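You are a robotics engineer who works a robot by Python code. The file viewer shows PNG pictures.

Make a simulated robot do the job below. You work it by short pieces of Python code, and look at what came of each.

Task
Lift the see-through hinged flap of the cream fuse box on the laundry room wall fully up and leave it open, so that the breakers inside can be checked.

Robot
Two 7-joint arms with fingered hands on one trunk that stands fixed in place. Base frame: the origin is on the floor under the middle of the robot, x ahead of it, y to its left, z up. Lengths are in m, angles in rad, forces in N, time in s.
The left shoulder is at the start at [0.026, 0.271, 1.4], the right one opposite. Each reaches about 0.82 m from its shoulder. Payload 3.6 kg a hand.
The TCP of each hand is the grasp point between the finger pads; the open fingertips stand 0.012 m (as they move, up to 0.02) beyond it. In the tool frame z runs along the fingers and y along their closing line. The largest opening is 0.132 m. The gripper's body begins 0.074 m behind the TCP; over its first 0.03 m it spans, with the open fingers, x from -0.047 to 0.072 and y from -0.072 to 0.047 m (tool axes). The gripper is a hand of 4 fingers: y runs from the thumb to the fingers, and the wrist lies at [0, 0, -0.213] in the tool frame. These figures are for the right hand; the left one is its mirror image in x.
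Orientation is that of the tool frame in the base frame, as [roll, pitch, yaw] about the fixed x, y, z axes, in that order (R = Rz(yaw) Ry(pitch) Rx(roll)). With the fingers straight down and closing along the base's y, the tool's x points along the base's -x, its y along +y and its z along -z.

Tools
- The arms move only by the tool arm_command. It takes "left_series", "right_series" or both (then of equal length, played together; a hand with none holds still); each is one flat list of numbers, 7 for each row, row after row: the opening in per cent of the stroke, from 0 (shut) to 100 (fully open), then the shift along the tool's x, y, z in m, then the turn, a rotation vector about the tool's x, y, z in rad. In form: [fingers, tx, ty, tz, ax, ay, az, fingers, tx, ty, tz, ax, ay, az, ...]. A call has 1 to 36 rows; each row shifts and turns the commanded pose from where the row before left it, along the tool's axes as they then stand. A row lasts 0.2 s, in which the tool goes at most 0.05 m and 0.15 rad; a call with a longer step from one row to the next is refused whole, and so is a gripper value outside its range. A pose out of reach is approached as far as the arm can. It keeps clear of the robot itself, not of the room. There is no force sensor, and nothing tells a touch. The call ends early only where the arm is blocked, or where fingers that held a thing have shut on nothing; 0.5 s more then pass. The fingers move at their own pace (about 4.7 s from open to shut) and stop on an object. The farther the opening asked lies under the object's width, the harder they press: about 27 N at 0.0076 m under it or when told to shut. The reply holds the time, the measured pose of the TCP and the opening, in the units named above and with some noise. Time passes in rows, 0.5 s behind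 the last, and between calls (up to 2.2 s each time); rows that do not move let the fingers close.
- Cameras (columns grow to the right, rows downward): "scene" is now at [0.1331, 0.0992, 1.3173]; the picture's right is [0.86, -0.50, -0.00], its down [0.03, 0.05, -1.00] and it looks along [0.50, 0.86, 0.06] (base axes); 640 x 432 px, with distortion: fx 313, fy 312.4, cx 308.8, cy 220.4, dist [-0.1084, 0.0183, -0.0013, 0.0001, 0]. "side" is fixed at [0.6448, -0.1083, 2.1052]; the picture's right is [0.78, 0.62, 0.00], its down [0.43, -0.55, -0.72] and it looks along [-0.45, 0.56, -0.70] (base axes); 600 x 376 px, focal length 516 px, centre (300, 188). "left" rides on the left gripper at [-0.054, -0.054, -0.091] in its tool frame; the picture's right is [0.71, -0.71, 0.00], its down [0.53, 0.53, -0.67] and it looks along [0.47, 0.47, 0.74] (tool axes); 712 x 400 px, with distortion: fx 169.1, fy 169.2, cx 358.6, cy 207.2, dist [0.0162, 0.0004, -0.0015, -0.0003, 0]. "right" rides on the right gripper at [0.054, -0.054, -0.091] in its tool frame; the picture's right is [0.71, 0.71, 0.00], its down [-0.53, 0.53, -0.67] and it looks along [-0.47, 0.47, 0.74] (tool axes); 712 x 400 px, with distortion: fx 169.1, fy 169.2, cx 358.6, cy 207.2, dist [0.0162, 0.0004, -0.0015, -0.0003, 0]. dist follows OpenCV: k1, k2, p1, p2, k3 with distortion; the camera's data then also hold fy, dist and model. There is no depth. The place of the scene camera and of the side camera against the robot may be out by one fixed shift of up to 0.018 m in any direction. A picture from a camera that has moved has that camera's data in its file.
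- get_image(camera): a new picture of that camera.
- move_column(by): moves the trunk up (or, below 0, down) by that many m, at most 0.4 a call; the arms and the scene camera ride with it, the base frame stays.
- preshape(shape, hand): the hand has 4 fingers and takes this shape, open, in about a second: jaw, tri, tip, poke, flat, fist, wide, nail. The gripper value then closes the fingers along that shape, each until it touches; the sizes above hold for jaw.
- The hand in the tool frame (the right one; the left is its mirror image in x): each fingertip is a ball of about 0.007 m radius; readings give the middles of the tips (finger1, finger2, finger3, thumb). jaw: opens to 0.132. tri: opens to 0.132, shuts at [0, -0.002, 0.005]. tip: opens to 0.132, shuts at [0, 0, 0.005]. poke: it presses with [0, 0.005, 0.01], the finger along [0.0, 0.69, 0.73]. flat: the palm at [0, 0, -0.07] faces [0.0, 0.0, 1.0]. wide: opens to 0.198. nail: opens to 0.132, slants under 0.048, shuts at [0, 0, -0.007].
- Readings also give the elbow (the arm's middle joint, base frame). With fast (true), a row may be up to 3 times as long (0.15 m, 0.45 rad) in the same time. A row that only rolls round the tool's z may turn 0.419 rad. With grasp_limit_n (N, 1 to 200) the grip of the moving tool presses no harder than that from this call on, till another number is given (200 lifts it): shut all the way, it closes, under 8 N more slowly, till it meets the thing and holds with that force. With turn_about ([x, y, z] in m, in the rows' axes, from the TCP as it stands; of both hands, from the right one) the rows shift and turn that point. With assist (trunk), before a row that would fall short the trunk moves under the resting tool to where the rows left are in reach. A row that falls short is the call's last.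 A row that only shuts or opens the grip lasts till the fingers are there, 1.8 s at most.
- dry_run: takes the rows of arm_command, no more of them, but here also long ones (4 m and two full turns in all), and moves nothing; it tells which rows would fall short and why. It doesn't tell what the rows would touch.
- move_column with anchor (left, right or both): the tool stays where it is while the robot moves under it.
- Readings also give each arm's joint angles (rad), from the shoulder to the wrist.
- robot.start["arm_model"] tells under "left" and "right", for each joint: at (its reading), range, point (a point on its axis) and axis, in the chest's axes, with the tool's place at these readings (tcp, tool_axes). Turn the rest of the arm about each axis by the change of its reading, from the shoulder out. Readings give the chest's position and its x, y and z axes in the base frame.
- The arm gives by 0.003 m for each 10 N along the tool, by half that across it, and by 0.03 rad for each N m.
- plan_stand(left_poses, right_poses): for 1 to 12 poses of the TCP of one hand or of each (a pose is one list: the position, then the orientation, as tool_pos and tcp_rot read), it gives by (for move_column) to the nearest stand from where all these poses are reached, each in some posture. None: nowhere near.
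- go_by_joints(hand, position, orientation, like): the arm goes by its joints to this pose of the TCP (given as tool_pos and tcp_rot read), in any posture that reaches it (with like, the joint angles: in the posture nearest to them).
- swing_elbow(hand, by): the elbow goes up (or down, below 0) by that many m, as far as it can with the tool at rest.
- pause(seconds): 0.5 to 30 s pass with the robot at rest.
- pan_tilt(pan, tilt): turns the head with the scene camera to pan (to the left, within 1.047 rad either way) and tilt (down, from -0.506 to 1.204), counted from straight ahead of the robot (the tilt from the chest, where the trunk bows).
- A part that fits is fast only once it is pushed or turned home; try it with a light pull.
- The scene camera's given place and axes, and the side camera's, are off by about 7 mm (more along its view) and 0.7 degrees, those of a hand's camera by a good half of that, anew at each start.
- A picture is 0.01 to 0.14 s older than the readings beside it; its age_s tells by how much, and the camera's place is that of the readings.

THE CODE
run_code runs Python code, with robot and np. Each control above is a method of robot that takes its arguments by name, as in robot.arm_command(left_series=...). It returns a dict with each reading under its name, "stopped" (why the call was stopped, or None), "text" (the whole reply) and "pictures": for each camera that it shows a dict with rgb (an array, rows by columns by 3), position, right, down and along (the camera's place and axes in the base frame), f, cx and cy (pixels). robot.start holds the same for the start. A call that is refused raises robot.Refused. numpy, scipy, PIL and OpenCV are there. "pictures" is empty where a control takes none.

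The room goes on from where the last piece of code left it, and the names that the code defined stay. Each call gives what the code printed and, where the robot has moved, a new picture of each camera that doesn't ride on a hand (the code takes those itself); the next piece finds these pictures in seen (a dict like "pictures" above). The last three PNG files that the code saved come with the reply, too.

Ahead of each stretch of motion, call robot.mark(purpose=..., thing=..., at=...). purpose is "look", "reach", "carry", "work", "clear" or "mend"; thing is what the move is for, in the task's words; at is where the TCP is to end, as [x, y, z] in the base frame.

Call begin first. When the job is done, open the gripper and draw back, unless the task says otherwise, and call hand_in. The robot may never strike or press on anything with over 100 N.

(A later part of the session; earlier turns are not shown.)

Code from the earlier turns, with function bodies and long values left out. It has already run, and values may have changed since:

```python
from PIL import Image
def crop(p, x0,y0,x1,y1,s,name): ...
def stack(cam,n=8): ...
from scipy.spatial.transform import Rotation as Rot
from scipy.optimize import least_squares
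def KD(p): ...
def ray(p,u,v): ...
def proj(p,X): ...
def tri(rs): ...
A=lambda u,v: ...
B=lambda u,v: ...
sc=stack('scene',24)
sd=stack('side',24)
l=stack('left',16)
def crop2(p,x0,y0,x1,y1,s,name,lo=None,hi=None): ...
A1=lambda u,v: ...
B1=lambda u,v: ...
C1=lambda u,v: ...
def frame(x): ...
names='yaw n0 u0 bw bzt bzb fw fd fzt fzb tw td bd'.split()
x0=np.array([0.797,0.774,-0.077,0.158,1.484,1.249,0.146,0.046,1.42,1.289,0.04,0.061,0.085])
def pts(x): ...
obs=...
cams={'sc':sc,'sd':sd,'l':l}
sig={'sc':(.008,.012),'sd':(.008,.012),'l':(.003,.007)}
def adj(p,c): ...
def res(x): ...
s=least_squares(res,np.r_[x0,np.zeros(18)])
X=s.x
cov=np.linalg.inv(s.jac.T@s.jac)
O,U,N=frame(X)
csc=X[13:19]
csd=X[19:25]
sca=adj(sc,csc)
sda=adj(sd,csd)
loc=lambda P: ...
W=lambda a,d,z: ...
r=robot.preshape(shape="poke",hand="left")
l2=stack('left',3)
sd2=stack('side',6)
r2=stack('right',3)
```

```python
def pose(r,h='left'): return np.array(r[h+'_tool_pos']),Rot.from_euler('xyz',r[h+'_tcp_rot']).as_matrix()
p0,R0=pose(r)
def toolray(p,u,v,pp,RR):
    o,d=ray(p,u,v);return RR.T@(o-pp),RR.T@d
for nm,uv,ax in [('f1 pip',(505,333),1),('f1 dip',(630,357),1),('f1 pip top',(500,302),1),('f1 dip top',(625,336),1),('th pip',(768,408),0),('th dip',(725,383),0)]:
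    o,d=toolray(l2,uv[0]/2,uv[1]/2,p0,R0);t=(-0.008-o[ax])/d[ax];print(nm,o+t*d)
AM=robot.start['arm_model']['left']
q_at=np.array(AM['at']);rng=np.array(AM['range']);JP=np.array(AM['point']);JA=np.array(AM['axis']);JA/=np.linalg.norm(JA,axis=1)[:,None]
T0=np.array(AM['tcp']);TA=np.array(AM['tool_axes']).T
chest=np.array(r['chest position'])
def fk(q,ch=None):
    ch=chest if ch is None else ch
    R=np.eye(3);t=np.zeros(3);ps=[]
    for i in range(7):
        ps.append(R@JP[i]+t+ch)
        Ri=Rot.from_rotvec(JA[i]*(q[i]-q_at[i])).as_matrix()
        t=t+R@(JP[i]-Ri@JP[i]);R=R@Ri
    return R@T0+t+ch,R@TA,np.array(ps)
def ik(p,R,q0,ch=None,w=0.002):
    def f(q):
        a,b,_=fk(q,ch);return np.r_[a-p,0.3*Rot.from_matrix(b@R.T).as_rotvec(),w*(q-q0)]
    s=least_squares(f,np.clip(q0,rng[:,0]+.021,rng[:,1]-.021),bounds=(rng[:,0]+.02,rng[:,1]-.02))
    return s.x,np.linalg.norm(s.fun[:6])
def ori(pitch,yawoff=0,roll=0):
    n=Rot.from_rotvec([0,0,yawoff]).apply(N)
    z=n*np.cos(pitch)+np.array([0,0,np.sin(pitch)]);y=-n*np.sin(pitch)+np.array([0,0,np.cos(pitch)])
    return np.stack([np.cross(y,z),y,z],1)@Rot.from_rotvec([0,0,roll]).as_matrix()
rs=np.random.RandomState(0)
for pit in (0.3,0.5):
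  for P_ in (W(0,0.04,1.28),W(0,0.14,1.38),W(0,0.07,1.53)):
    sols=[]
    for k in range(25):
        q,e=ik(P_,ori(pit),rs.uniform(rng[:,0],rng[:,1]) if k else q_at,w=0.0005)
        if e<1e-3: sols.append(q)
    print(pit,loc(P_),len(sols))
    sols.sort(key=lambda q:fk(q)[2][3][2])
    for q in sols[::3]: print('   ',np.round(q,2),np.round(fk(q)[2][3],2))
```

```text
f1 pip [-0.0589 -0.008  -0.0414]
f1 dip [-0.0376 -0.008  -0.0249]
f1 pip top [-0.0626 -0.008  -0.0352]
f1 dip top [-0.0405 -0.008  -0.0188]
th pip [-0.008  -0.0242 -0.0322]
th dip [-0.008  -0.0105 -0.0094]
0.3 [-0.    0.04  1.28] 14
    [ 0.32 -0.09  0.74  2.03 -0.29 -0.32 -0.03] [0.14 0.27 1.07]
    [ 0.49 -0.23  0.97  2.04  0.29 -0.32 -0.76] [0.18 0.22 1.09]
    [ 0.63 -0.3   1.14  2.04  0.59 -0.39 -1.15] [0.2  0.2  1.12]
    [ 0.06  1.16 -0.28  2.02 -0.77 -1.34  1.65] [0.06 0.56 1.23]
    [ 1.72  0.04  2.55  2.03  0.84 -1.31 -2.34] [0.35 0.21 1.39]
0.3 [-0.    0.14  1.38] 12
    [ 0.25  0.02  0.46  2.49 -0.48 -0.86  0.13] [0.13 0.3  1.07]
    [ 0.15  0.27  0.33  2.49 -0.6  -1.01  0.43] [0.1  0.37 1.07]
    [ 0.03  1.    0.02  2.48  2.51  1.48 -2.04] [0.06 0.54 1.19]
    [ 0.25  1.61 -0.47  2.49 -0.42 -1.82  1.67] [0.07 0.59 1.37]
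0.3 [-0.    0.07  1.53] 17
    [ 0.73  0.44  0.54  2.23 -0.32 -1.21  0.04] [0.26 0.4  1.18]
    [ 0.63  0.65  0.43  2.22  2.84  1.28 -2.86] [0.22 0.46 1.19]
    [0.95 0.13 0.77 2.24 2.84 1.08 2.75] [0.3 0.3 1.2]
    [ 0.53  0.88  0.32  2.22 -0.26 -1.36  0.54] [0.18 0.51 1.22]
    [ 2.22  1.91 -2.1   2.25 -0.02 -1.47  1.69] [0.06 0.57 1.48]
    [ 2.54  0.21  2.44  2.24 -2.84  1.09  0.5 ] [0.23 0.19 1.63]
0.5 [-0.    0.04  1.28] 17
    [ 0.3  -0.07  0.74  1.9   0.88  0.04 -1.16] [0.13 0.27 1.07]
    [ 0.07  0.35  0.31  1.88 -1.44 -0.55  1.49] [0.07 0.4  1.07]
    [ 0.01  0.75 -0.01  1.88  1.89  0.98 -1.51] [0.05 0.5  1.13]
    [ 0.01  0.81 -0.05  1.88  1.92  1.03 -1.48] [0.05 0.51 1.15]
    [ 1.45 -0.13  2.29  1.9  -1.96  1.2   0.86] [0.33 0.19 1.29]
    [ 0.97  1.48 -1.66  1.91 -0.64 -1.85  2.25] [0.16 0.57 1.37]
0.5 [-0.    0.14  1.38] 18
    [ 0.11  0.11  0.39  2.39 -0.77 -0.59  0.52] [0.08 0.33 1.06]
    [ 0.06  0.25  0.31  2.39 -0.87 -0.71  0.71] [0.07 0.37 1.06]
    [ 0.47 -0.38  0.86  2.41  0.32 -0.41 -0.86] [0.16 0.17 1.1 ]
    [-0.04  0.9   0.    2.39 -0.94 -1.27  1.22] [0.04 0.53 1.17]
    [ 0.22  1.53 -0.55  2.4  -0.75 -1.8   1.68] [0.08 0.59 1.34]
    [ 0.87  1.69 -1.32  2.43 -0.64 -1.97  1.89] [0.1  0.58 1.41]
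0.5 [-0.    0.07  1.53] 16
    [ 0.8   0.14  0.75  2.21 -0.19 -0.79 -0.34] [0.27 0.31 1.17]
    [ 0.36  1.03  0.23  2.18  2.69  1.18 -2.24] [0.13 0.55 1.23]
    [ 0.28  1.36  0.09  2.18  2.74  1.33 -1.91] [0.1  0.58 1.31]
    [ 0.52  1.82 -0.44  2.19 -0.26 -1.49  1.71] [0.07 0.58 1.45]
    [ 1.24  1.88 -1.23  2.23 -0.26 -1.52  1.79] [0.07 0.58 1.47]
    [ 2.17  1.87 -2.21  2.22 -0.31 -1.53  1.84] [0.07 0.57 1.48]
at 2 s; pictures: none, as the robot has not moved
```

```python
from scipy.spatial.transform import Slerp
def rows_from(p,R,poses,g=0):
    out=[]
    for pp,RR in poses:
        out+=[g]+list(R.T@(pp-p))+list(Rot.from_matrix(R.T@RR).as_rotvec());p,R=pp,RR
    return [float(v) for v in out]
TIP=np.array([0,0,0.005])
for ro in (-0.785,0,0.785): print(ro,Rot.from_matrix(ori(0.6,0,ro)@R0.T).magnitude())
def reach(Rt,Pt,n=22,bulge=0.05):
    sl=Slerp([0,1],Rot.from_matrix([R0,Rt]))
    w0=p0-0.213*R0[:,2];w1=Pt-0.213*Rt[:,2];out=[]
    v=np.minimum(1,np.minimum((np.arange(n)+1)/4,(n-np.arange(n))/5));ss=np.cumsum(v)/v.sum()
    for s_ in ss:
        R=sl(min(s_,1)).as_matrix();w=w0+(w1-w0)*s_+bulge*np.sin(np.pi*s_)*N
        out.append((w+0.213*R[:,2],R))
    return out
def arc(h,tip0,angs,Rf):
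    out=[]
    for t in angs:
        v=np.array(tip0)-h;c,s_=np.cos(t),np.sin(t)
        d,z=h+np.array([c*v[0]-s_*v[1],s_*v[0]+c*v[1]])
        R=Rf(t);out.append((W(0,d,z)-R@TIP,R))
    return out
Rt=ori(0.6,0,-0.785)
path=reach(Rt,W(0,0.09,1.262),bulge=0.08)
lift=arc(np.array([0.046,1.422]),(0.036,1.30),np.radians([0,20,40,60,80,100,120,140]),lambda t:Rt)
q=q_at.copy()
for pp,RR in path+lift:
    q,e=ik(pp,RR,q);f=fk(q)
    print(np.round(loc(pp),3),np.round(q,2),round(e,4),'elb',np.round(loc(f[2][3]),2),'wr',np.round(loc(f[2][5]),2))
d=robot.dry_run(left_series=rows_from(p0,R0,path+lift));print(d)
```

```text
-0.785 2.1698035623891574
0 2.249775955088331
0.785 2.469063435090011
[0.039 0.483 1.564] [ 2.92  1.37 -1.78  1.85 -0.42  1.99 -0.4 ] 0.0 elb [-0.2   0.4   1.64] wr [0.04 0.49 1.78]
[0.038 0.458 1.547] [ 2.9   1.42 -1.8   1.91 -0.52  1.98 -0.44] 0.0 elb [-0.21  0.39  1.63] wr [0.04 0.48 1.76]
[0.036 0.42  1.524] [ 2.86  1.48 -1.82  1.99 -0.67  1.97 -0.5 ] 0.0 elb [-0.22  0.38  1.61] wr [0.04 0.46 1.73]
[0.034 0.371 1.495] [ 2.8   1.56 -1.85  2.09 -0.88  1.94 -0.58] 0.0 elb [-0.23  0.37  1.59] wr [0.03 0.43 1.7 ]
[0.032 0.323 1.469] [ 2.74  1.64 -1.9   2.16 -1.09  1.9  -0.65] 0.0 elb [-0.24  0.36  1.57] wr [0.03 0.41 1.66]
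[0.03  0.278 1.445] [ 2.68  1.7  -1.95  2.22 -1.31  1.84 -0.71] 0.0 elb [-0.25  0.35  1.55] wr [0.03 0.38 1.63]
[0.028 0.235 1.424] [ 2.61  1.75 -2.    2.27 -1.54  1.78 -0.75] 0.0 elb [-0.26  0.34  1.53] wr [0.03 0.36 1.59]
[0.026 0.197 1.406] [ 2.54  1.8  -2.06  2.3  -1.76  1.7  -0.77] 0.0 elb [-0.26  0.34  1.52] wr [0.03 0.34 1.56]
[0.023 0.162 1.389] [ 2.47  1.82 -2.11  2.32 -1.97  1.62 -0.76] 0.0 elb [-0.27  0.34  1.51] wr [0.02 0.33 1.52]
[0.021 0.132 1.374] [ 2.39  1.84 -2.17  2.32 -2.19  1.54 -0.72] 0.0 elb [-0.27  0.33  1.5 ] wr [0.02 0.31 1.49]
[0.019 0.107 1.361] [ 2.31  1.83 -2.23  2.32 -2.41  1.48 -0.64] 0.0 elb [-0.27  0.33  1.5 ] wr [0.02 0.3  1.46]
[0.017 0.086 1.35 ] [ 2.22  1.81 -2.29  2.31 -2.62  1.45 -0.53] 0.0 elb [-0.26  0.33  1.49] wr [0.02 0.29 1.42]
[0.015 0.071 1.339] [ 2.14  1.77 -2.33  2.29 -2.82  1.45 -0.41] 0.0 elb [-0.25  0.32  1.49] wr [0.01 0.28 1.39]
[0.013 0.061 1.329] [ 2.23  1.6  -2.55  2.23 -2.84  1.5  -0.21] 0.0236 elb [-0.21  0.31  1.52] wr [0.03 0.27 1.37]
[0.011 0.055 1.319] [ 2.13  1.43 -2.55  2.18 -2.84  1.63 -0.04] 0.0459 elb [-0.16  0.29  1.53] wr [0.06 0.27 1.34]
[0.009 0.054 1.309] [ 2.01  1.27 -2.55  2.12 -2.84  1.79  0.13] 0.0617 elb [-0.11  0.28  1.52] wr [0.08 0.27 1.3 ]
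[0.006 0.058 1.298] [ 1.89  1.15 -2.55  2.06 -2.84  1.96  0.28] 0.0714 elb [-0.07  0.27  1.5 ] wr [0.08 0.27 1.25]
[0.004 0.065 1.287] [ 1.81  1.08 -2.55  1.97 -2.84  1.99  0.34] 0.081 elb [-0.05  0.26  1.48] wr [0.09 0.26 1.23]
[0.003 0.074 1.278] [ 1.75  1.04 -2.55  1.87 -2.84  1.99  0.39] 0.0945 elb [-0.04  0.26  1.46] wr [0.09 0.24 1.21]
[0.001 0.081 1.27 ] [ 1.7   1.   -2.55  1.79 -2.84  1.99  0.42] 0.1073 elb [-0.03  0.26  1.45] wr [0.1  0.23 1.19]
[0.    0.087 1.265] [ 1.66  0.97 -2.55  1.72 -2.84  1.99  0.45] 0.1166 elb [-0.03  0.26  1.43] wr [0.1  0.22 1.17]
[-0.     0.09   1.262] [ 1.64  0.96 -2.55  1.69 -2.84  1.99  0.46] 0.1214 elb [-0.02  0.26  1.43] wr [0.1  0.22 1.17]
[0.    0.04  1.297] [ 1.67  0.97 -2.55  1.61 -2.84  1.99  0.43] 0.1053 elb [-0.02  0.26  1.44] wr [0.1  0.19 1.19]
[0.    0.082 1.301] [ 1.76  1.02 -2.55  1.78 -2.84  1.99  0.38] 0.1212 elb [-0.03  0.26  1.46] wr [0.11 0.22 1.21]
[0.    0.121 1.319] [ 1.92  1.1  -2.55  1.99 -2.84  1.99  0.28] 0.138 elb [-0.06  0.27  1.5 ] wr [0.11 0.26 1.26]
[0.    0.151 1.35 ] [ 2.12  1.2  -2.55  2.19 -2.84  1.99  0.13] 0.1465 elb [-0.09  0.29  1.54] wr [0.1  0.3  1.33]
[-0.     0.169  1.388] [ 2.32  1.3  -2.55  2.34 -2.84  1.99 -0.03] 0.1429 elb [-0.13  0.31  1.57] wr [0.09 0.34 1.38]
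[-0.     0.172  1.431] [ 2.47  1.38 -2.55  2.41 -2.84  1.99 -0.17] 0.1299 elb [-0.16  0.33  1.58] wr [0.08 0.36 1.42]
[0.    0.161 1.472] [ 2.56  1.41 -2.55  2.4  -2.84  1.99 -0.25] 0.1148 elb [-0.17  0.34  1.59] wr [0.08 0.36 1.44]
[0.    0.136 1.506] [ 2.58  1.38 -2.55  2.33 -2.84  1.99 -0.26] 0.1058 elb [-0.17  0.34  1.59] wr [0.09 0.34 1.46]
{'stopped': None, 'text': 'left hand would fall short: row 14, 15, 16, 17, 18, 19, 20, 21, 22, 23, 24, 25, 26, 27, 28, 29, 30 (row 14: joint 5 at its end (1 is at the shoulder); short by 0.012 m and 0.087 rad; another posture of the arm reaches the last pose; with assist the robot looks for a place from which the rows are in reach)\nleft fingertips at the last pose, as now bent (base frame): [[0.386, 0.487, 1.504], [0.369, 0.506, 1.505], [0.378, 0.515, 1.483], [0.4, 0.519, 1.511]]', 'left hand would fall short': 'row 14, 15, 16, 17, 18, 19, 20, 21, 22, 23, 24, 25, 26, 27, 28, 29, 30 (row 14: joint 5 at its end (1 is at the shoulder); short by 0.012 m and 0.087 rad; another posture of the arm reaches the last pose; with assist the robot looks for a place from which the rows are in reach)', 'left fingertips at the last pose, as now bent (base frame)': [[0.386, 0.487, 1.504], [0.369, 0.506, 1.505], [0.378, 0.515, 1.483], [0.4, 0.519, 1.511]], 'pictures': {}}
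at 2 s; pictures: scene, side
```

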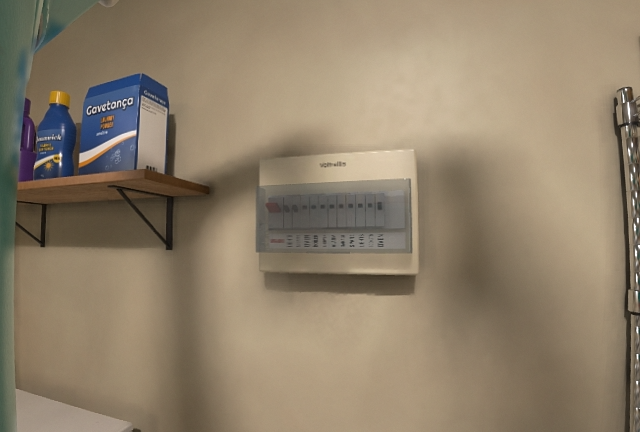

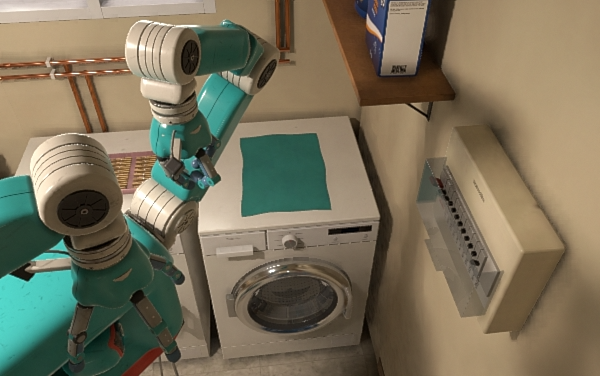

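```python
pr=np.array(r['right_tool_pos'])
def segd(P,a,b):
    t=np.clip((P-a)@(b-a)/((b-a)@(b-a)),0,1);return np.linalg.norm(P-a-t*(b-a))
Ppre=W(0,0.13,1.265)
cands=[]
for ro in (-0.785,0,0.785):
  Rt=ori(0.6,0,ro)
  seenq=[]
  for k in range(70):
    q,e=ik(Ppre,Rt,rs.uniform(rng[:,0],rng[:,1]),w=0.0005)
    if e>1e-3 or q[1]<0.3 or any(np.abs(q-x).max()<0.3 for x in seenq):continue
    seenq.append(q)
    dev=0;mind=9;minz=9;rh=9
    for s_ in np.linspace(0,1,25):
        p,R,ps=fk(q_at+(q-q_at)*s_)
        dev=max(dev,segd(p,p0,Ppre));mind=min(mind,loc(p)[1]);minz=min(minz,p[2]);rh=min(rh,segd(p,pr,pr+[0,0,.25]))
    cands.append((ro,q))
    print(ro,np.round(q,2),'dq',round(np.linalg.norm(q-q_at),2),'dev %.2f mind %.2f minz %.2f rh %.2f'%(dev,mind,minz,rh),np.round(loc(fk(q)[2][3]),2))
```

```text
-0.785 [ 0.45  1.38 -1.15  2.09 -1.03 -1.96  2.73] dq 5.64 dev 0.35 mind 0.11 minz 1.27 rh 0.11 [-0.24  0.29  1.3 ]
-0.785 [-0.14  0.73 -0.15  2.06 -1.47 -1.17  2.46] dq 5.57 dev 0.37 mind 0.13 minz 1.26 rh 0.11 [-0.26  0.43  1.13]
-0.785 [ 0.49  1.39 -1.21  2.09  2.13  1.99 -0.4 ] dq 3.5 dev 0.12 mind 0.13 minz 1.26 rh 0.23 [-0.24  0.29  1.31]
-0.785 [-0.03  1.06 -0.45  2.07  1.85  1.53 -0.61] dq 3.92 dev 0.12 mind 0.13 minz 1.26 rh 0.20 [-0.28  0.37  1.2 ]
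-0.785 [ 0.07  1.18 -0.62  2.08 -1.21 -1.67  2.58] dq 5.65 dev 0.36 mind 0.12 minz 1.27 rh 0.11 [-0.27  0.34  1.23]
-0.785 [ 0.25  1.31 -0.88  2.09  2.03  1.84 -0.49] dq 3.66 dev 0.12 mind 0.13 minz 1.26 rh 0.23 [-0.26  0.31  1.27]
0 [ 0.15  1.25 -0.74  2.08 -1.16 -1.76  1.83] dq 5.28 dev 0.35 mind 0.12 minz 1.27 rh 0.11 [-0.27  0.33  1.25]
0 [-0.16  0.5   0.02  2.06  1.55  0.91 -1.48] dq 4.36 dev 0.15 mind 0.13 minz 1.26 rh 0.14 [-0.22  0.48  1.09]
0 [ 0.49  1.39 -1.21  2.09 -1.01 -1.99  1.96] dq 5.25 dev 0.35 mind 0.11 minz 1.26 rh 0.11 [-0.24  0.29  1.31]
0 [ 0.49  1.39 -1.21  2.09  2.13  1.99 -1.19] dq 3.6 dev 0.12 mind 0.13 minz 1.26 rh 0.23 [-0.24  0.29  1.3 ]
0 [-0.15  0.72 -0.14  2.06 -1.47 -1.15  1.68] dq 5.21 dev 0.37 mind 0.13 minz 1.26 rh 0.11 [-0.26  0.44  1.12]
0 [-0.15  0.35  0.12  2.06 -1.68 -0.76  1.68] dq 5.18 dev 0.37 mind 0.13 minz 1.26 rh 0.11 [-0.2   0.51  1.07]
0.785 [-0.16  0.47  0.03  2.06 -1.61 -0.89  0.88] dq 4.93 dev 0.37 mind 0.13 minz 1.27 rh 0.11 [-0.22  0.48  1.08]
0.785 [-0.12  0.86 -0.25  2.07 -1.4  -1.3   0.91] dq 4.99 dev 0.37 mind 0.13 minz 1.27 rh 0.11 [-0.27  0.41  1.15]
0.785 [ 0.49  1.39 -1.21  2.09  2.13  1.99 -1.97] dq 3.86 dev 0.12 mind 0.13 minz 1.26 rh 0.23 [-0.24  0.29  1.31]
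0.785 [ 0.03  1.15 -0.56  2.07 -1.24 -1.63  1.  ] dq 5.02 dev 0.36 mind 0.12 minz 1.26 rh 0.11 [-0.28  0.35  1.22]
0.785 [ 0.49  1.39 -1.21  2.09 -1.01 -1.99  1.17] dq 4.96 dev 0.35 mind 0.11 minz 1.27 rh 0.11 [-0.24  0.29  1.31]
0.785 [-0.14  0.74 -0.16  2.06  1.68  1.18 -2.25] dq 4.51 dev 0.14 mind 0.13 minz 1.26 rh 0.16 [-0.26  0.43  1.13]
at 2 s; pictures: none, as the robot has not moved
```

```python
Rt=ori(0.6,0,0)
Ppre=W(0,0.115,1.262)
qg,e=ik(Ppre,Rt,np.array([-0.15,0.72,-0.14,2.06,1.67,1.15,-1.46]));print(qg,e)
hp=np.array([[0,0,.012],[.067,0,-.035],[-.067,0,-.035],[0,.067,-.035],[-.07,-.07,-.08],[0,-.045,-.07]])
for s_ in np.linspace(0,1,11):
    p,R,ps=fk(q_at+(qg-q_at)*s_)
    print(np.round(loc(p),3),'hand mind %.3f'%min(loc(p+R@h)[1] for h in hp),'elb',np.round(loc(ps[3]),2),'wr',np.round(loc(ps[5]),2))
for h,angs in ((np.array([0.046,1.422]),range(0,171,20)),(np.array([0.002,1.422]),range(0,131,20))):
    q=qg.copy();print(h)
    for pp,RR in arc(h,(0.036,1.297),np.radians(list(angs)),lambda t:ori(0.6+0.2*min(1,t/1.2))):
        q,e=ik(pp,RR,q);f=fk(q)
        print(np.round(loc(pp),3),np.round(q,2),round(e,4),'elb',np.round(f[2][3],2),'wr',np.round(f[2][5],2))
```

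```text
[-0.1218  0.7293 -0.1314  2.0109  1.6748  1.1387 -1.4317] 1.6174752090050777e-06
[0.039 0.497 1.575] hand mind 0.450 elb [-0.19  0.4   1.64] wr [0.04 0.5  1.79]
[0.064 0.525 1.547] hand mind 0.459 elb [-0.14  0.36  1.63] wr [0.1  0.46 1.75]
[0.078 0.549 1.537] hand mind 0.475 elb [-0.1   0.33  1.6 ] wr [0.15 0.42 1.69]
[0.089 0.557 1.545] hand mind 0.489 elb [-0.07  0.29  1.55] wr [0.19 0.39 1.63]
[0.101 0.54  1.565] hand mind 0.480 elb [-0.05  0.26  1.48] wr [0.21 0.36 1.56]
[0.118 0.493 1.582] hand mind 0.424 elb [-0.05  0.25  1.4 ] wr [0.22 0.33 1.49]
[0.134 0.417 1.579] hand mind 0.355 elb [-0.06  0.25  1.33] wr [0.21 0.31 1.41]
[0.14  0.324 1.544] hand mind 0.276 elb [-0.1   0.27  1.25] wr [0.18 0.29 1.34]
[0.124 0.231 1.473] hand mind 0.206 elb [-0.14  0.31  1.19] wr [0.14 0.28 1.27]
[0.079 0.156 1.373] hand mind 0.149 elb [-0.2   0.36  1.15] wr [0.08 0.28 1.2 ]
[-0.     0.115  1.262] hand mind 0.105 elb [-0.25  0.43  1.13] wr [0.   0.29 1.14]
[0.046 1.422]
[0.    0.04  1.294] [ 0.03  0.81 -0.06  1.83  1.79  1.03 -1.39] 0.0 elb [0.06 0.51 1.15] wr [0.34 0.46 1.17]
[0.    0.083 1.298] [-0.04  0.79 -0.08  1.95  1.71  1.09 -1.41] 0.0 elb [0.04 0.5  1.14] wr [0.32 0.43 1.17]
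[0.    0.122 1.317] [-0.09  0.78 -0.09  2.07  1.66  1.13 -1.47] 0.0 elb [0.02 0.5  1.14] wr [0.3  0.41 1.18]
[-0.     0.153  1.347] [-0.11  0.79 -0.07  2.18  1.65  1.14 -1.55] 0.0 elb [0.02 0.5  1.14] wr [0.28 0.4  1.2 ]
[0.    0.171 1.387] [-0.09  0.81 -0.04  2.3   1.73  1.14 -1.68] 0.0 elb [0.02 0.51 1.15] wr [0.27 0.39 1.23]
[0.    0.174 1.43 ] [-0.03  0.86  0.02  2.37  1.89  1.14 -1.82] 0.0 elb [0.04 0.52 1.16] wr [0.27 0.38 1.28]
[0.    0.163 1.472] [ 0.06  0.94  0.09  2.37  2.06  1.14 -1.91] 0.0 elb [0.06 0.53 1.18] wr [0.28 0.39 1.32]
[0.    0.137 1.508] [ 0.15  1.01  0.14  2.3   2.19  1.11 -1.94] 0.0 elb [0.09 0.55 1.2 ] wr [0.29 0.41 1.36]
[0.    0.102 1.532] [ 0.23  1.05  0.16  2.17  2.25  1.05 -1.91] 0.0 elb [0.1  0.55 1.22] wr [0.32 0.44 1.38]
[0.002 1.422]
[0.    0.04  1.294] [ 0.03  0.81 -0.06  1.83  1.79  1.03 -1.39] 0.0 elb [0.06 0.51 1.15] wr [0.34 0.46 1.17]
[-0.     0.081  1.313] [-0.03  0.8  -0.06  1.97  1.75  1.08 -1.45] 0.0 elb [0.04 0.51 1.14] wr [0.32 0.44 1.18]
[-0.     0.112  1.345] [-0.06  0.81 -0.04  2.09  1.75  1.1  -1.53] 0.0 elb [0.03 0.51 1.15] wr [0.3  0.42 1.21]
[-0.     0.131  1.385] [-0.04  0.84 -0.    2.18  1.78  1.1  -1.62] 0.0 elb [0.04 0.51 1.15] wr [0.3  0.41 1.24]
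[0.    0.134 1.43 ] [ 0.01  0.9   0.05  2.24  1.9   1.09 -1.72] 0.0 elb [0.05 0.53 1.17] wr [0.3  0.41 1.28]
[0.    0.123 1.474] [ 0.09  0.97  0.1   2.23  2.06  1.08 -1.81] 0.0 elb [0.07 0.54 1.19] wr [0.3  0.42 1.32]
[0.    0.097 1.51 ] [ 0.19  1.03  0.14  2.15  2.17  1.05 -1.84] 0.0 elb [0.1  0.55 1.22] wr [0.32 0.44 1.36]
at 2 s; pictures: none, as the robot has not moved
```

```python
prr,Rr=pose(r,'right')
def line(a,b,rad,n=5): return [(np.array(a)+(np.array(b)-np.array(a))*t,rad) for t in np.linspace(0,1,n)]
body=line([0,0,-.11],[0,0,-.213],.05)
SR=body+[(np.array([.054,-.054,-.095]),.022)]+sum([line([.035*x,.035*y,-.07],[.073*x,.073*y,.005],.01) for x,y in((1,0),(0,1),(-1,0),(0,-1))],[])
SL=body+[(np.array([-.054,-.054,-.095]),.022),(TIP,.008)]+sum([line([.035*x,.035*y,-.075],[.059*x,.059*y,-.04],.01,3)+line([.038*x,.038*y,-.025],[.018*x,.018*y,-.025],.01,2) for x,y in((1,0),(0,1),(-1,0))],[])
SRw=[(prr+Rr@c,rad) for c,rad in SR]
for seed in ([-0.15,0.72,-0.14,2.06,1.67,1.15,-1.46],[-0.1,0.9,-0.3,2.07,1.75,1.35,-1.4],[-0.03,1.06,-0.45,2.07,1.85,1.53,-1.39],[0.07,1.18,-0.62,2.08,1.93,1.67,-1.35]):
    q,e=ik(Ppre,Rt,np.array(seed));cl=[];L=0;pl=p0
    for s_ in np.linspace(0,1,21):
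        p,R,ps=fk(q_at+(q-q_at)*s_);L+=np.linalg.norm(p-pl);pl=p
        S=[(p+R@c,rad) for c,rad in SL]+line(ps[3],ps[5],.05)
        cl.append(min(np.linalg.norm(a-b)-ra-rb for a,ra in S for b,rb in SRw))
    print(np.round(q,2),round(L,2),np.round(cl,2))
```

```text
[-0.12  0.73 -0.13  2.01  1.67  1.14 -1.43] 0.75 [ 0.09  0.07  0.04  0.02  0.01  0.   -0.01 -0.02 -0.02  0.    0.02  0.03  0.06  0.1   0.15  0.2   0.25  0.3   0.35  0.41  0.46]
[-0.08  0.91 -0.28  2.01  1.78  1.34 -1.4 ] 0.7 [ 0.09  0.07  0.05  0.03  0.02  0.01 -0.   -0.01  0.    0.02  0.04  0.06  0.08  0.12  0.16  0.21  0.27  0.31  0.36  0.41  0.46]
[-0.01  1.06 -0.45  2.02  1.86  1.5  -1.36] 0.67 [0.09 0.07 0.05 0.04 0.03 0.02 0.01 0.01 0.02 0.04 0.06 0.08 0.1  0.14 0.18 0.22 0.27 0.32 0.36 0.41 0.46]
[ 0.08  1.18 -0.61  2.02  1.94  1.64 -1.31] 0.66 [0.09 0.07 0.06 0.04 0.03 0.02 0.02 0.02 0.03 0.05 0.08 0.09 0.12 0.15 0.19 0.23 0.28 0.33 0.37 0.41 0.46]
at 2 s; pictures: none, as the robot has not moved
```

```python
SRc=np.array([c for c,_ in SRw]);SRr=np.array([x for _,x in SRw]);SLc=np.array([c for c,_ in SL]);SLr=np.array([x for _,x in SL])
def evalj(qa,qb,verbose=False):
    pa,Ra,_=fk(qa);pb=fk(qb)[0];pl,Rl=pa,Ra;L=0;ang=0;cl=9;md=9;dev=0
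    for s_ in np.linspace(0,1,15):
        p,R,ps=fk(qa+(qb-qa)*s_);L+=np.linalg.norm(p-pl);ang+=Rot.from_matrix(R@Rl.T).magnitude();pl,Rl=p,R
        C=p+SLc@R.T
        c=(np.linalg.norm(C[:,None]-SRc[None],axis=2)-SLr[:,None]-SRr[None]).min();cl=min(cl,c)
        m=(-(C-O)@N-SLr).min();md=min(md,m);dev=max(dev,segd(p,pa,pb))
        if verbose:print(np.round(loc(p),3),'cl %.2f md %.2f'%(c,m),'elb',np.round(loc(ps[3]),2),'wr',np.round(loc(ps[5]),2))
    return L,ang,cl,md,dev
qg,e=ik(Ppre,Rt,np.array([-0.1,0.9,-0.3,2.07,1.75,1.35,-1.4]))
out=[]
for k in range(400):
    Pm=W(rs.uniform(-0.08,0.15),rs.uniform(0.2,0.45),rs.uniform(1.25,1.55))
    Rm=(Rot.from_rotvec(U*rs.uniform(-0.1,0.8)+N*rs.uniform(-0.9,0.2))).as_matrix()@R0
    q=q_at.copy();sl=Slerp([0,1],Rot.from_matrix([R0,Rm]))
    for s_ in (.5,1): q,e=ik(p0+(Pm-p0)*s_,sl(s_).as_matrix(),q)
    if e>1e-3:continue
    L,ang,cl,md,dev=evalj(q,qg);L+=np.linalg.norm(Pm-p0);ang+=Rot.from_matrix(Rm@R0.T).magnitude()
    if cl>0.07 and md>0.1: out.append((L+0.1*ang,L,ang,cl,md,dev,Pm,Rm,q))
out.sort(key=lambda x:x[0])
for o in out[:10]:print(np.round(o[:6],2),np.round(loc(o[6]),2),np.round(o[8],2),np.round([Rot.from_matrix(o[7]@R0.T).as_rotvec()@v for v in(U,N)],2))
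evalj(out[0][8],qg,True)
```

```text
[1.23 0.77 4.54 0.18 0.1  0.09] [-0.06  0.37  1.54] [ 1.2   2.13 -0.16  1.84 -0.59  1.99 -0.88] [ 0.02 -0.37]
[1.34 0.91 4.34 0.08 0.1  0.16] [0.01 0.35 1.46] [ 2.61  1.75 -1.84  2.02 -0.76  1.95 -0.71] [-0.06 -0.02]
[1.34 0.91 4.35 0.08 0.1  0.15] [0.02 0.37 1.44] [ 2.61  1.75 -1.85  2.1  -0.71  1.87 -0.65] [-0.1  -0.03]
[1.36 0.91 4.47 0.08 0.1  0.15] [0.1  0.35 1.49] [ 2.56  1.51 -1.81  1.86 -0.79  1.74 -0.7 ] [ 0.01 -0.16]
[1.36 0.9  4.56 0.07 0.1  0.15] [0.12 0.35 1.5 ] [ 2.56  1.3  -1.81  1.74 -0.8   1.9  -0.68] [0.09 0.06]
[1.4  0.96 4.45 0.13 0.1  0.17] [-0.04  0.32  1.43] [ 1.87  1.97 -1.07  2.11 -0.9   1.99 -0.84] [ 0.07 -0.07]
[1.4  0.93 4.71 0.07 0.1  0.17] [0.1  0.33 1.51] [ 2.62  1.61 -1.79  1.9  -0.88  1.69 -0.73] [ 0.1  -0.31]
[1.4  0.93 4.7  0.09 0.1  0.16] [0.07 0.34 1.46] [ 2.62  1.87 -1.83  2.1  -0.85  1.53 -0.74] [-0.02 -0.48]
[1.4  0.96 4.46 0.08 0.1  0.16] [0.02 0.38 1.42] [ 2.63  1.82 -1.84  2.25 -0.8   1.78 -0.6 ] [ 0.01 -0.11]
[1.41 0.95 4.59 0.09 0.1  0.16] [0.08 0.34 1.45] [ 2.57  1.78 -1.85  2.06 -0.86  1.55 -0.75] [-0.02 -0.38]
[-0.061  0.366  1.537] cl 0.25 md 0.32 elb [-0.32  0.41  1.52] wr [-0.14  0.37  1.74]
[-0.035  0.385  1.518] cl 0.23 md 0.28 elb [-0.31  0.38  1.51] wr [-0.11  0.33  1.71]
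[-0.017  0.405  1.507] cl 0.21 md 0.25 elb [-0.29  0.36  1.5 ] wr [-0.08  0.3   1.68]
[-0.005  0.422  1.506] cl 0.19 md 0.22 elb [-0.28  0.34  1.48] wr [-0.05  0.27  1.64]
[0.002 0.432 1.512] cl 0.19 md 0.19 elb [-0.27  0.32  1.46] wr [-0.03  0.24  1.6 ]
[0.006 0.431 1.524] cl 0.18 md 0.17 elb [-0.26  0.3   1.43] wr [-0.01  0.22  1.56]
[0.009 0.418 1.537] cl 0.18 md 0.16 elb [-0.25  0.29  1.4 ] wr [0.   0.21 1.51]
[0.011 0.391 1.548] cl 0.19 md 0.15 elb [-0.25  0.29  1.37] wr [0.01 0.2  1.46]
[0.013 0.353 1.55 ] cl 0.21 md 0.15 elb [-0.25  0.29  1.34] wr [0.02 0.2  1.41]
[0.015 0.307 1.54 ] cl 0.24 md 0.15 elb [-0.25  0.29  1.31] wr [0.02 0.2  1.36]
[0.017 0.256 1.515] cl 0.28 md 0.16 elb [-0.25  0.3   1.27] wr [0.02 0.21 1.31]
[0.016 0.206 1.473] cl 0.32 md 0.14 elb [-0.25  0.32  1.24] wr [0.02 0.22 1.26]
[0.013 0.162 1.415] cl 0.36 md 0.13 elb [-0.26  0.34  1.21] wr [0.02 0.24 1.22]
[0.008 0.131 1.344] cl 0.41 md 0.12 elb [-0.26  0.36  1.19] wr [0.01 0.26 1.18]
[-0.     0.115  1.262] cl 0.46 md 0.10 elb [-0.27  0.39  1.16] wr [0.   0.29 1.14]
at 2 s; pictures: none, as the robot has not moved
```

```python
def ease(n,a=3,b=3):
    v=np.minimum(1,np.minimum((np.arange(n)+1)/a,(n-np.arange(n))/b));return np.minimum(1,np.cumsum(v)/v.sum())
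def lin(pa,Ra,pb,Rb,n,a=3,b=3):
    sl=Slerp([0,1],Rot.from_matrix([Ra,Rb]));return [(pa+(pb-pa)*s_,sl(s_).as_matrix()) for s_ in ease(n,a,b)]
Pm=W(-0.02,0.355,1.48);Rm=Rot.from_rotvec(N*-0.25).as_matrix()@R0
rows=rows_from(p0,R0,lin(p0,R0,Pm,Rm,6,2,2))
d=robot.dry_run(left_series=rows);print(d['text'])
if 'row ' not in str(d.get('left hand would fall short','')):
    robot.mark(purpose="reach",thing="see-through flap of the fuse box",at=[float(v) for v in Ppre])
    r=robot.arm_command(left_series=rows);print(r['text'])
    qn=np.array(r['left_joint angles']);print(evalj(qn,qg,True))
```

```text
every row is in reach
left fingertips at the last pose, as now bent (base frame): [[0.242, 0.38, 1.511], [0.225, 0.397, 1.503], [0.207, 0.379, 1.504], [0.23, 0.374, 1.477]]
clock: 3.9
left_tool_pos: [0.2288, 0.3747, 1.4841]
left_tcp_rot: [-2.964, 0.174, -3.127]
left_opening: 0.0
left_shape: poke
left_fingertips: [[-0.0188, 0.0006, -0.0263], [0.0, 0.0189, -0.0266], [0.0188, -0.0005, -0.0269], [-0.0007, -0.0005, 0.0048]]
left_joint angles: [2.531, 1.922, -1.546, 2.046, -0.75, 1.97, -0.702]
left_elbow: [0.0396, 0.5698, 1.4996]
right_tool_pos: [0.2876, 0.0306, 1.573]
right_tcp_rot: [3.139, -0.002, 3.141]
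right_opening: 0.1319
right_shape: jaw
right_fingertips: [[0.0724, 0.0004, 0.0049], [0.0002, 0.0723, 0.0049], [-0.0721, -0.0001, 0.0052], [-0.0001, -0.0729, 0.0051]]
right_joint angles: [2.702, 0.447, -1.723, 0.983, -0.407, 1.887, 2.71]
right_elbow: [0.165, -0.2032, 1.6743]
left joints allow a turn about the tool's z of: [2.269, -3.665]
trunk travel left (down, up): [-0.638, 0.038]
chest position: [0.0011, -0.0008, 1.3607]
chest axes: [[1.0, -0.0002, -0.0009], [0.0002, 1.0, 0.0], [0.0009, 0.0, 1.0]]
head pan, tilt: [1.045, -0.056]
[-0.021  0.357  1.485] cl 0.21 md 0.31 elb [-0.29  0.35  1.5 ] wr [-0.07  0.36  1.69]
[-0.003  0.389  1.473] cl 0.17 md 0.29 elb [-0.27  0.34  1.51] wr [-0.04  0.34  1.68]
[0.012 0.421 1.465] cl 0.14 md 0.28 elb [-0.25  0.33  1.52] wr [0.   0.33 1.66]
[0.024 0.45  1.465] cl 0.11 md 0.27 elb [-0.23  0.32  1.52] wr [0.03 0.32 1.63]
[0.034 0.472 1.473] cl 0.10 md 0.25 elb [-0.21  0.3   1.5 ] wr [0.06 0.3  1.6 ]
[0.043 0.485 1.487] cl 0.09 md 0.24 elb [-0.19  0.28  1.48] wr [0.09 0.29 1.56]
[0.054 0.483 1.507] cl 0.09 md 0.23 elb [-0.18  0.27  1.45] wr [0.11 0.28 1.51]
[0.066 0.466 1.526] cl 0.11 md 0.22 elb [-0.17  0.26  1.42] wr [0.12 0.27 1.47]
[0.079 0.431 1.538] cl 0.11 md 0.21 elb [-0.16  0.25  1.38] wr [0.12 0.26 1.42]
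[0.09  0.381 1.538] cl 0.14 md 0.21 elb [-0.17  0.26  1.34] wr [0.12 0.26 1.37]
[0.096 0.321 1.521] cl 0.18 md 0.21 elb [-0.18  0.27  1.29] wr [0.11 0.26 1.32]
[0.093 0.256 1.483] cl 0.25 md 0.20 elb [-0.19  0.29  1.25] wr [0.09 0.26 1.27]
[0.078 0.195 1.425] cl 0.31 md 0.17 elb [-0.22  0.32  1.21] wr [0.07 0.27 1.22]
[0.047 0.146 1.349] cl 0.38 md 0.13 elb [-0.24  0.35  1.18] wr [0.04 0.28 1.18]
[-0.     0.115  1.262] cl 0.46 md 0.10 elb [-0.27  0.39  1.16] wr [0.   0.29 1.14]
(np.float64(0.7169607789839068), 4.338388047324244, np.float64(0.08799569648806226), np.float64(0.10287437809415212), np.float64(0.14832227023096076))
at 4 s; pictures: scene, side
```

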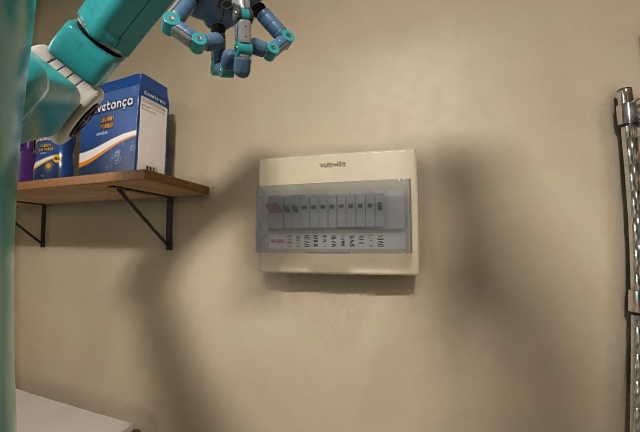

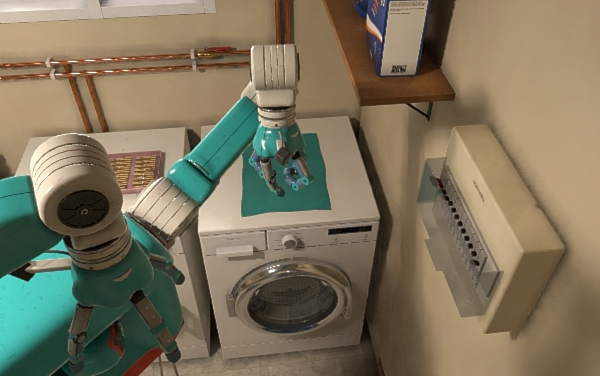

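```python
l3=stack('left',10)
r=robot.go_by_joints(hand="left",position=[float(v) for v in Ppre],orientation=[float(v) for v in Rot.from_matrix(Rt).as_euler('xyz')],like=[float(v) for v in qg])
print(r['text']); print(loc(pose(r)[0]))
l4=stack('left',10)
Image.fromarray(l3['rgb']).resize((1424,800),Image.LANCZOS).save('a.png')
Image.fromarray(l4['rgb']).resize((1424,800),Image.LANCZOS).save('b.png')
```

```text
Traceback (most recent call last):
  File "code13", line 3, in <module>
    r=robot.go_by_joints(hand="left",position=[float(v) for v in Ppre],orientation=[float(v) for v in Rot.from_matrix(Rt).as_euler('xyz')],like=[float(v) for v in qg])
Refused: it found no way there; nothing moved
at 4 s; pictures: scene, side
```

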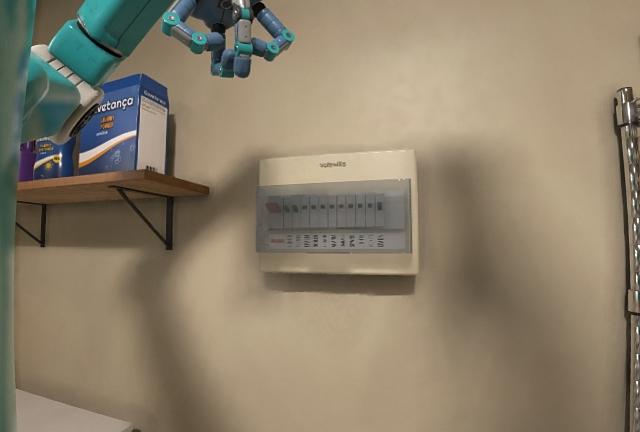

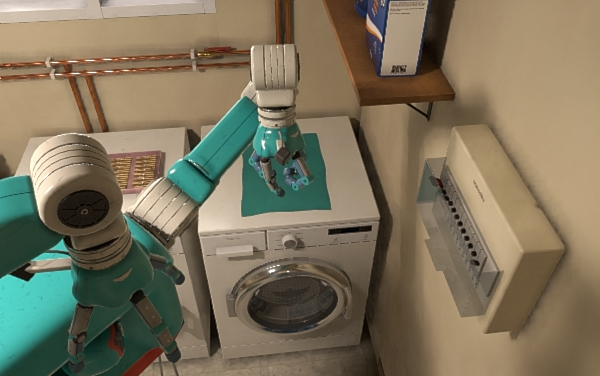

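```python
import time
p1,R1=pose(r)
def optpath(qa,qb,n=10,wq=0.06,wr=0.12):
    Q0=np.array([qa+(qb-qa)*s_ for s_ in np.linspace(0,1,n+1)[1:]])
    cache={}
    def F(q):
        k=q.tobytes()
        if k not in cache: cache[k]=fk(q)
        return cache[k]
    def f(x):
        Q=np.vstack([qa,x.reshape(n,7)]);Fs=[F(q) for q in Q]
        Ps=np.array([a[0] for a in Fs]);Rs=np.array([a[1] for a in Fs])
        o=[np.diff(Ps,axis=0).ravel(),wr/1.414*np.diff(Rs,axis=0).ravel(),wq*np.diff(Q,axis=0).ravel(),2*np.diff(Ps,2,axis=0).ravel(),0.15*np.diff(Rs,2,axis=0).ravel(),
           30*(Ps[-1]-Ppre),10*(Rs[-1]-Rt).ravel(),5*np.minimum(0,-(Ps-O)@N-0.115),3*np.minimum(0,Q[:,1]-0.6)]
        return np.concatenate(o)
    lo=np.tile(rng[:,0]+.1,n);hi=np.tile(rng[:,1]-.1,n)
    s=least_squares(f,np.clip(Q0.ravel(),lo+.001,hi-.001),bounds=(lo,hi),max_nfev=60)
    return np.vstack([qa,s.x.reshape(n,7)])
t0=time.time()
qb2,_=ik(Ppre,Rt,np.array([-0.15,0.72,-0.14,2.06,-1.47,-1.15,1.68]))
liftA=arc(np.array([0.002,1.422]),(0.036,1.297),np.radians([0,30,60,90,120]),lambda t:ori(0.6+0.2*min(1,t/1.2)))
liftB=arc(np.array([0.046,1.422]),(0.036,1.297),np.radians([0,30,60,90,120,150,170]),lambda t:ori(0.6+0.2*min(1,t/1.2)))
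QQ=[]
for qb in (qb2,qg):
    Q=optpath(qn,qb);QQ.append(Q)
    ps_=[fk(q)[:2] for q in Q]
    for q in Q:
        f=fk(q);print(np.round(loc(f[0]),3),np.round(q,2),'elb',np.round(loc(f[2][3]),2),'wr',np.round(loc(f[2][5]),2))
    print('len',sum(np.linalg.norm(a[0]-b[0]) for a,b in zip(ps_,ps_[1:])),sum(Rot.from_matrix(a[1]@b[1].T).magnitude() for a,b in zip(ps_,ps_[1:])),time.time()-t0)
    print(robot.dry_run(left_series=rows_from(p1,R1,ps_[1:]+liftB))['text'])
```

```text
[-0.021  0.357  1.485] [ 2.53  1.92 -1.55  2.05 -0.75  1.97 -0.7 ] elb [-0.29  0.35  1.5 ] wr [-0.07  0.36  1.69]
[-0.001  0.323  1.466] [ 2.4   2.11 -1.55  2.07 -0.81  1.68 -0.49] elb [-0.32  0.37  1.46] wr [-0.11  0.32  1.65]
[0.018 0.289 1.447] [ 2.27  2.27 -1.58  2.15 -0.86  1.34 -0.3 ] elb [-0.35  0.4   1.42] wr [-0.14  0.3   1.59]
[0.035 0.257 1.427] [ 2.12  2.39 -1.65  2.26 -0.92  0.95 -0.07] elb [-0.37  0.43  1.41] wr [-0.15  0.29  1.53]
[0.047 0.226 1.408] [ 1.95  2.45 -1.75  2.36 -1.02  0.5   0.21] elb [-0.38  0.46  1.41] wr [-0.14  0.3   1.47]
[0.053 0.198 1.387] [ 1.73  2.41 -1.84  2.41 -1.18 -0.01  0.58] elb [-0.37  0.46  1.44] wr [-0.13  0.3   1.41]
[0.051 0.175 1.364] [ 1.32  2.24 -1.79  2.4  -1.29 -0.62  0.93] elb [-0.35  0.42  1.48] wr [-0.13  0.29  1.34]
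[0.043 0.157 1.34 ] [ 0.95  2.02 -1.67  2.32 -1.27 -1.15  1.18] elb [-0.31  0.36  1.47] wr [-0.11  0.28  1.27]
[0.03  0.141 1.315] [ 0.67  1.79 -1.47  2.22 -1.22 -1.51  1.42] elb [-0.28  0.32  1.42] wr [-0.09  0.28  1.21]
[0.016 0.128 1.289] [ 0.48  1.56 -1.25  2.11 -1.15 -1.74  1.67] elb [-0.27  0.3   1.35] wr [-0.05  0.29  1.16]
[-0.     0.115  1.262] [ 0.36  1.35 -1.01  2.04 -1.05 -1.87  1.94] elb [-0.25  0.3   1.29] wr [-0.    0.29  1.14]
len 0.3649032983268734 4.506315371182878 0.5038638114929199
every row is in reach
left fingertips at the last pose, as now bent (base frame): [[0.438, 0.529, 1.519], [0.415, 0.533, 1.532], [0.411, 0.556, 1.519], [0.44, 0.558, 1.542]]
[-0.021  0.357  1.485] [ 2.53  1.92 -1.55  2.05 -0.75  1.97 -0.7 ] elb [-0.29  0.35  1.5 ] wr [-0.07  0.36  1.69]
[-0.017  0.333  1.465] [ 2.21  2.02 -1.52  1.89 -0.56  1.85 -0.82] elb [-0.31  0.36  1.48] wr [-0.1   0.26  1.65]
[-0.014  0.309  1.445] [ 1.87  2.05 -1.52  1.76 -0.31  1.76 -0.99] elb [-0.31  0.37  1.47] wr [-0.12  0.18  1.58]
[-0.011  0.285  1.425] [ 1.53  2.02 -1.53  1.66  0.    1.73 -1.16] elb [-0.31  0.36  1.47] wr [-0.14  0.13  1.49]
[-0.008  0.261  1.403] [ 1.2   1.94 -1.52  1.59  0.32  1.78 -1.29] elb [-0.29  0.34  1.47] wr [-0.15  0.1   1.39]
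[-0.005  0.236  1.382] [ 0.92  1.83 -1.48  1.58  0.63  1.85 -1.34] elb [-0.28  0.32  1.44] wr [-0.15  0.1   1.3 ]
[-0.003  0.212  1.359] [ 0.69  1.71 -1.4   1.61  0.91  1.89 -1.33] elb [-0.27  0.31  1.4 ] wr [-0.14  0.13  1.22]
[-0.001  0.188  1.336] [ 0.52  1.6  -1.29  1.68  1.17  1.9  -1.29] elb [-0.27  0.3   1.36] wr [-0.11  0.17  1.16]
[-0.     0.164  1.312] [ 0.4   1.49 -1.18  1.78  1.43  1.88 -1.25] elb [-0.27  0.3   1.33] wr [-0.08  0.22  1.12]
[-0.     0.139  1.287] [ 0.33  1.4  -1.07  1.9   1.71  1.86 -1.23] elb [-0.26  0.31  1.3 ] wr [-0.04  0.26  1.12]
[-0.     0.115  1.262] [ 0.29  1.32 -0.93  2.03  2.06  1.83 -1.22] elb [-0.26  0.31  1.28] wr [-0.    0.29  1.14]
len 0.3306028668045843 3.9428462225845253 1.4183087348937988
every row is in reach
left fingertips at the last pose, as now bent (base frame): [[0.437, 0.529, 1.519], [0.414, 0.533, 1.532], [0.41, 0.556, 1.519], [0.44, 0.558, 1.542]]
at 4 s; pictures: scene, side
```

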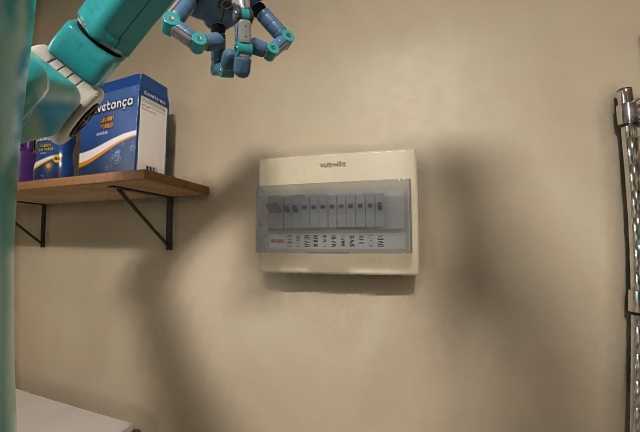

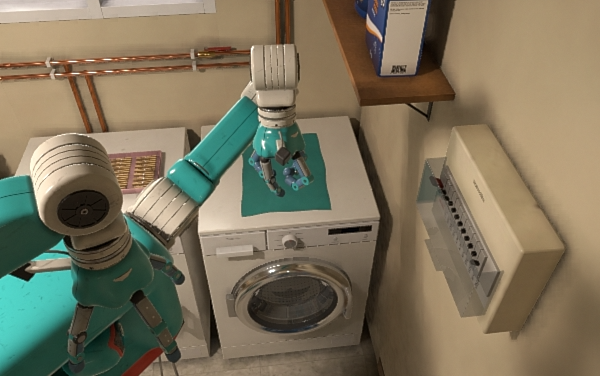

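```python
from scipy.interpolate import CubicSpline
def resample(Q,n):
    cs=CubicSpline(np.linspace(0,1,len(Q)),Q);ss=np.linspace(0,1,300);F=[fk(cs(s_))[:2] for s_ in ss]
    c=np.r_[0,np.cumsum([Rot.from_matrix(a[1]@b[1].T).magnitude() for a,b in zip(F,F[1:])])]
    dp0=p1-F[0][0];dr0=Rot.from_matrix(R1@F[0][1].T).as_rotvec();dp1=Ppre-F[-1][0];dr1=Rot.from_matrix(Rt@F[-1][1].T).as_rotvec()
    out=[]
    for e in ease(n,2,3):
        p,R,_=fk(cs(np.interp(e*c[-1],c,ss)))
        out.append((p+dp0*(1-e)+dp1*e,Rot.from_rotvec(dr0*(1-e)+dr1*e).as_matrix()@R))
    return out,c[-1]
Q=optpath(qn,qb2,wq=0.07,wr=0.2)
for q in Q:
    f=fk(q);print(np.round(loc(f[0]),3),np.round(q,2),'elb',np.round(loc(f[2][3]),2),'wr',np.round(loc(f[2][5]),2))
_,tot=resample(Q,30);n=int(np.ceil(tot/0.145+1.5));path,_=resample(Q,n)
rows=rows_from(p1,R1,path);a=np.array(rows).reshape(-1,7)
print(n,tot,np.linalg.norm(a[:,4:],axis=1).max(),np.linalg.norm(a[:,1:4],axis=1).max())
print('min d',min((-(p+SLc@R.T-O)@N-SLr).min() for p,R in path))
print(robot.dry_run(left_series=rows)['text'])
print(robot.dry_run(left_series=rows_from(p1,R1,path+[liftB[i] for i in (0,2,4,6)][:36-n]))['text'])
```

```text
[-0.021  0.357  1.485] [ 2.53  1.92 -1.55  2.05 -0.75  1.97 -0.7 ] elb [-0.29  0.35  1.5 ] wr [-0.07  0.36  1.69]
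[0.005 0.324 1.481] [ 1.8   1.9  -1.05  1.83 -0.6   1.87 -0.63] elb [-0.28  0.34  1.49] wr [-0.07  0.26  1.67]
[0.029 0.292 1.474] [ 1.09  1.85 -0.52  1.64 -0.43  1.78 -0.54] elb [-0.27  0.33  1.48] wr [-0.07  0.18  1.63]
[0.046 0.263 1.464] [ 0.5   1.64  0.06  1.54 -0.39  1.68 -0.3 ] elb [-0.27  0.31  1.41] wr [-0.09  0.13  1.56]
[0.057 0.237 1.45 ] [ 0.23  1.37  0.39  1.6  -0.46  1.47 -0.03] elb [-0.27  0.31  1.32] wr [-0.12  0.12  1.48]
[0.06  0.215 1.433] [ 0.07  1.08  0.57  1.77 -0.58  1.17  0.21] elb [-0.27  0.34  1.23] wr [-0.14  0.15  1.4 ]
[0.058 0.193 1.411] [-0.05  0.83  0.64  1.97 -0.74  0.82  0.46] elb [-0.27  0.39  1.16] wr [-0.14  0.19  1.33]
[0.051 0.173 1.385] [-0.15  0.64  0.58  2.15 -0.98  0.42  0.74] elb [-0.26  0.44  1.12] wr [-0.12  0.25  1.28]
[0.038 0.154 1.351] [-0.24  0.6   0.39  2.24 -1.28 -0.07  1.12] elb [-0.27  0.47  1.11] wr [-0.09  0.28  1.24]
[0.02  0.134 1.309] [-0.23  0.6   0.16  2.17 -1.5  -0.55  1.45] elb [-0.26  0.47  1.11] wr [-0.05  0.3   1.19]
[0.    0.115 1.262] [-0.13  0.6  -0.03  2.01 -1.54 -1.    1.7 ] elb [-0.24  0.45  1.1 ] wr [-0.    0.29  1.14]
31 4.210670741373226 0.14276554461126545 0.0201829147373109
min d 0.07116828389688978
every row is in reach
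left fingertips at the last pose, as now bent (base frame): [[0.412, 0.502, 1.245], [0.391, 0.508, 1.261], [0.385, 0.529, 1.245], [0.417, 0.534, 1.263]]
every row is in reach
left fingertips at the last pose, as now bent (base frame): [[0.438, 0.529, 1.519], [0.415, 0.533, 1.532], [0.411, 0.556, 1.519], [0.44, 0.558, 1.542]]
at 4 s; pictures: scene, side
```

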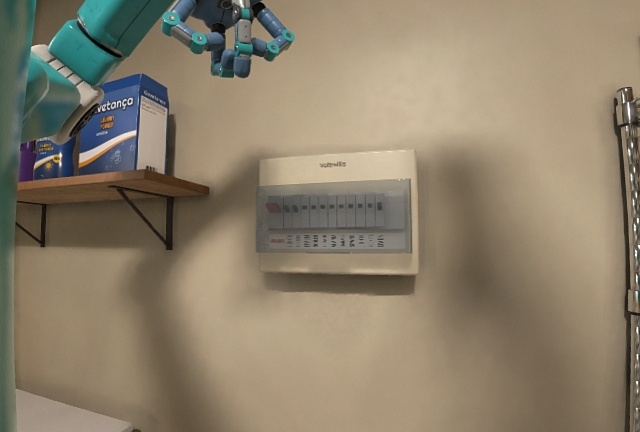

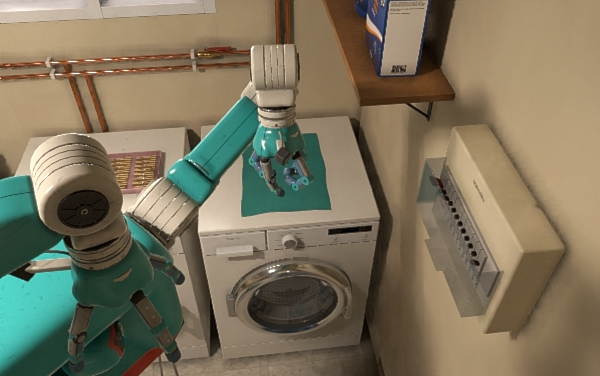

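```python
Q=QQ[0]
_,tot=resample(Q,30);n=int(np.ceil(tot/0.145+1.5));path,_=resample(Q,n)
rows=rows_from(p1,R1,path);a=np.array(rows).reshape(-1,7)
print(n,tot,np.linalg.norm(a[:,4:],axis=1).max(),np.linalg.norm(a[:,1:4],axis=1).max())
md=min((-(p+SLc@R.T-O)@N-SLr).min() for p,R in path);print('min d',md)
t=robot.dry_run(left_series=rows)['text'];print(t)
if t.startswith('every row') and md>0.095:
    robot.mark(purpose="reach",thing="see-through flap of the fuse box",at=[float(v) for v in Ppre])
    r=robot.arm_command(left_series=rows);print(r['text']); print(loc(pose(r)[0]))
    l4=stack('left',10)
    Image.fromarray(l3['rgb']).resize((1424,800),Image.LANCZOS).save('a.png')
    Image.fromarray(l4['rgb']).resize((1424,800),Image.LANCZOS).save('b.png')
```

```text
33 4.50973607106982 0.14322730720410273 0.013555448208861258
min d 0.10287331876854416
every row is in reach
left fingertips at the last pose, as now bent (base frame): [[0.412, 0.502, 1.245], [0.391, 0.508, 1.261], [0.385, 0.529, 1.245], [0.417, 0.534, 1.263]]
clock: 11.5
left_tool_pos: [0.4152, 0.5317, 1.2602]
left_tcp_rot: [0.967, -0.001, 2.359]
left_opening: 0.0
left_shape: poke
left_fingertips: [[-0.0188, 0.0006, -0.0263], [0.0, 0.0189, -0.0266], [0.0188, -0.0005, -0.0269], [-0.0007, -0.0005, 0.0048]]
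left_joint angles: [0.614, 1.401, -1.347, 2.039, -0.951, -2.009, 2.035]
left_elbow: [0.1324, 0.5747, 1.3185]
right_tool_pos: [0.2877, 0.0307, 1.5729]
right_tcp_rot: [3.139, -0.002, 3.141]
right_opening: 0.1319
right_shape: jaw
right_fingertips: [[0.0724, 0.0004, 0.0049], [0.0002, 0.0723, 0.0049], [-0.0721, -0.0001, 0.0052], [-0.0001, -0.0729, 0.0051]]
right_joint angles: [2.7, 0.447, -1.717, 0.981, -0.41, 1.888, 2.714]
right_elbow: [0.165, -0.2032, 1.6743]
left joints allow a turn about the tool's z of: [4.887, -1.047]
trunk travel left (down, up): [-0.638, 0.038]
chest position: [0.0012, -0.0007, 1.3605]
chest axes: [[1.0, 0.0, -0.001], [0.0, 1.0, 0.0], [0.001, 0.0, 1.0]]
head pan, tilt: [1.045, -0.056]
[0.0006 0.1134 1.2602]
at 11 s; pictures: scene, side, a.png, b.png
```

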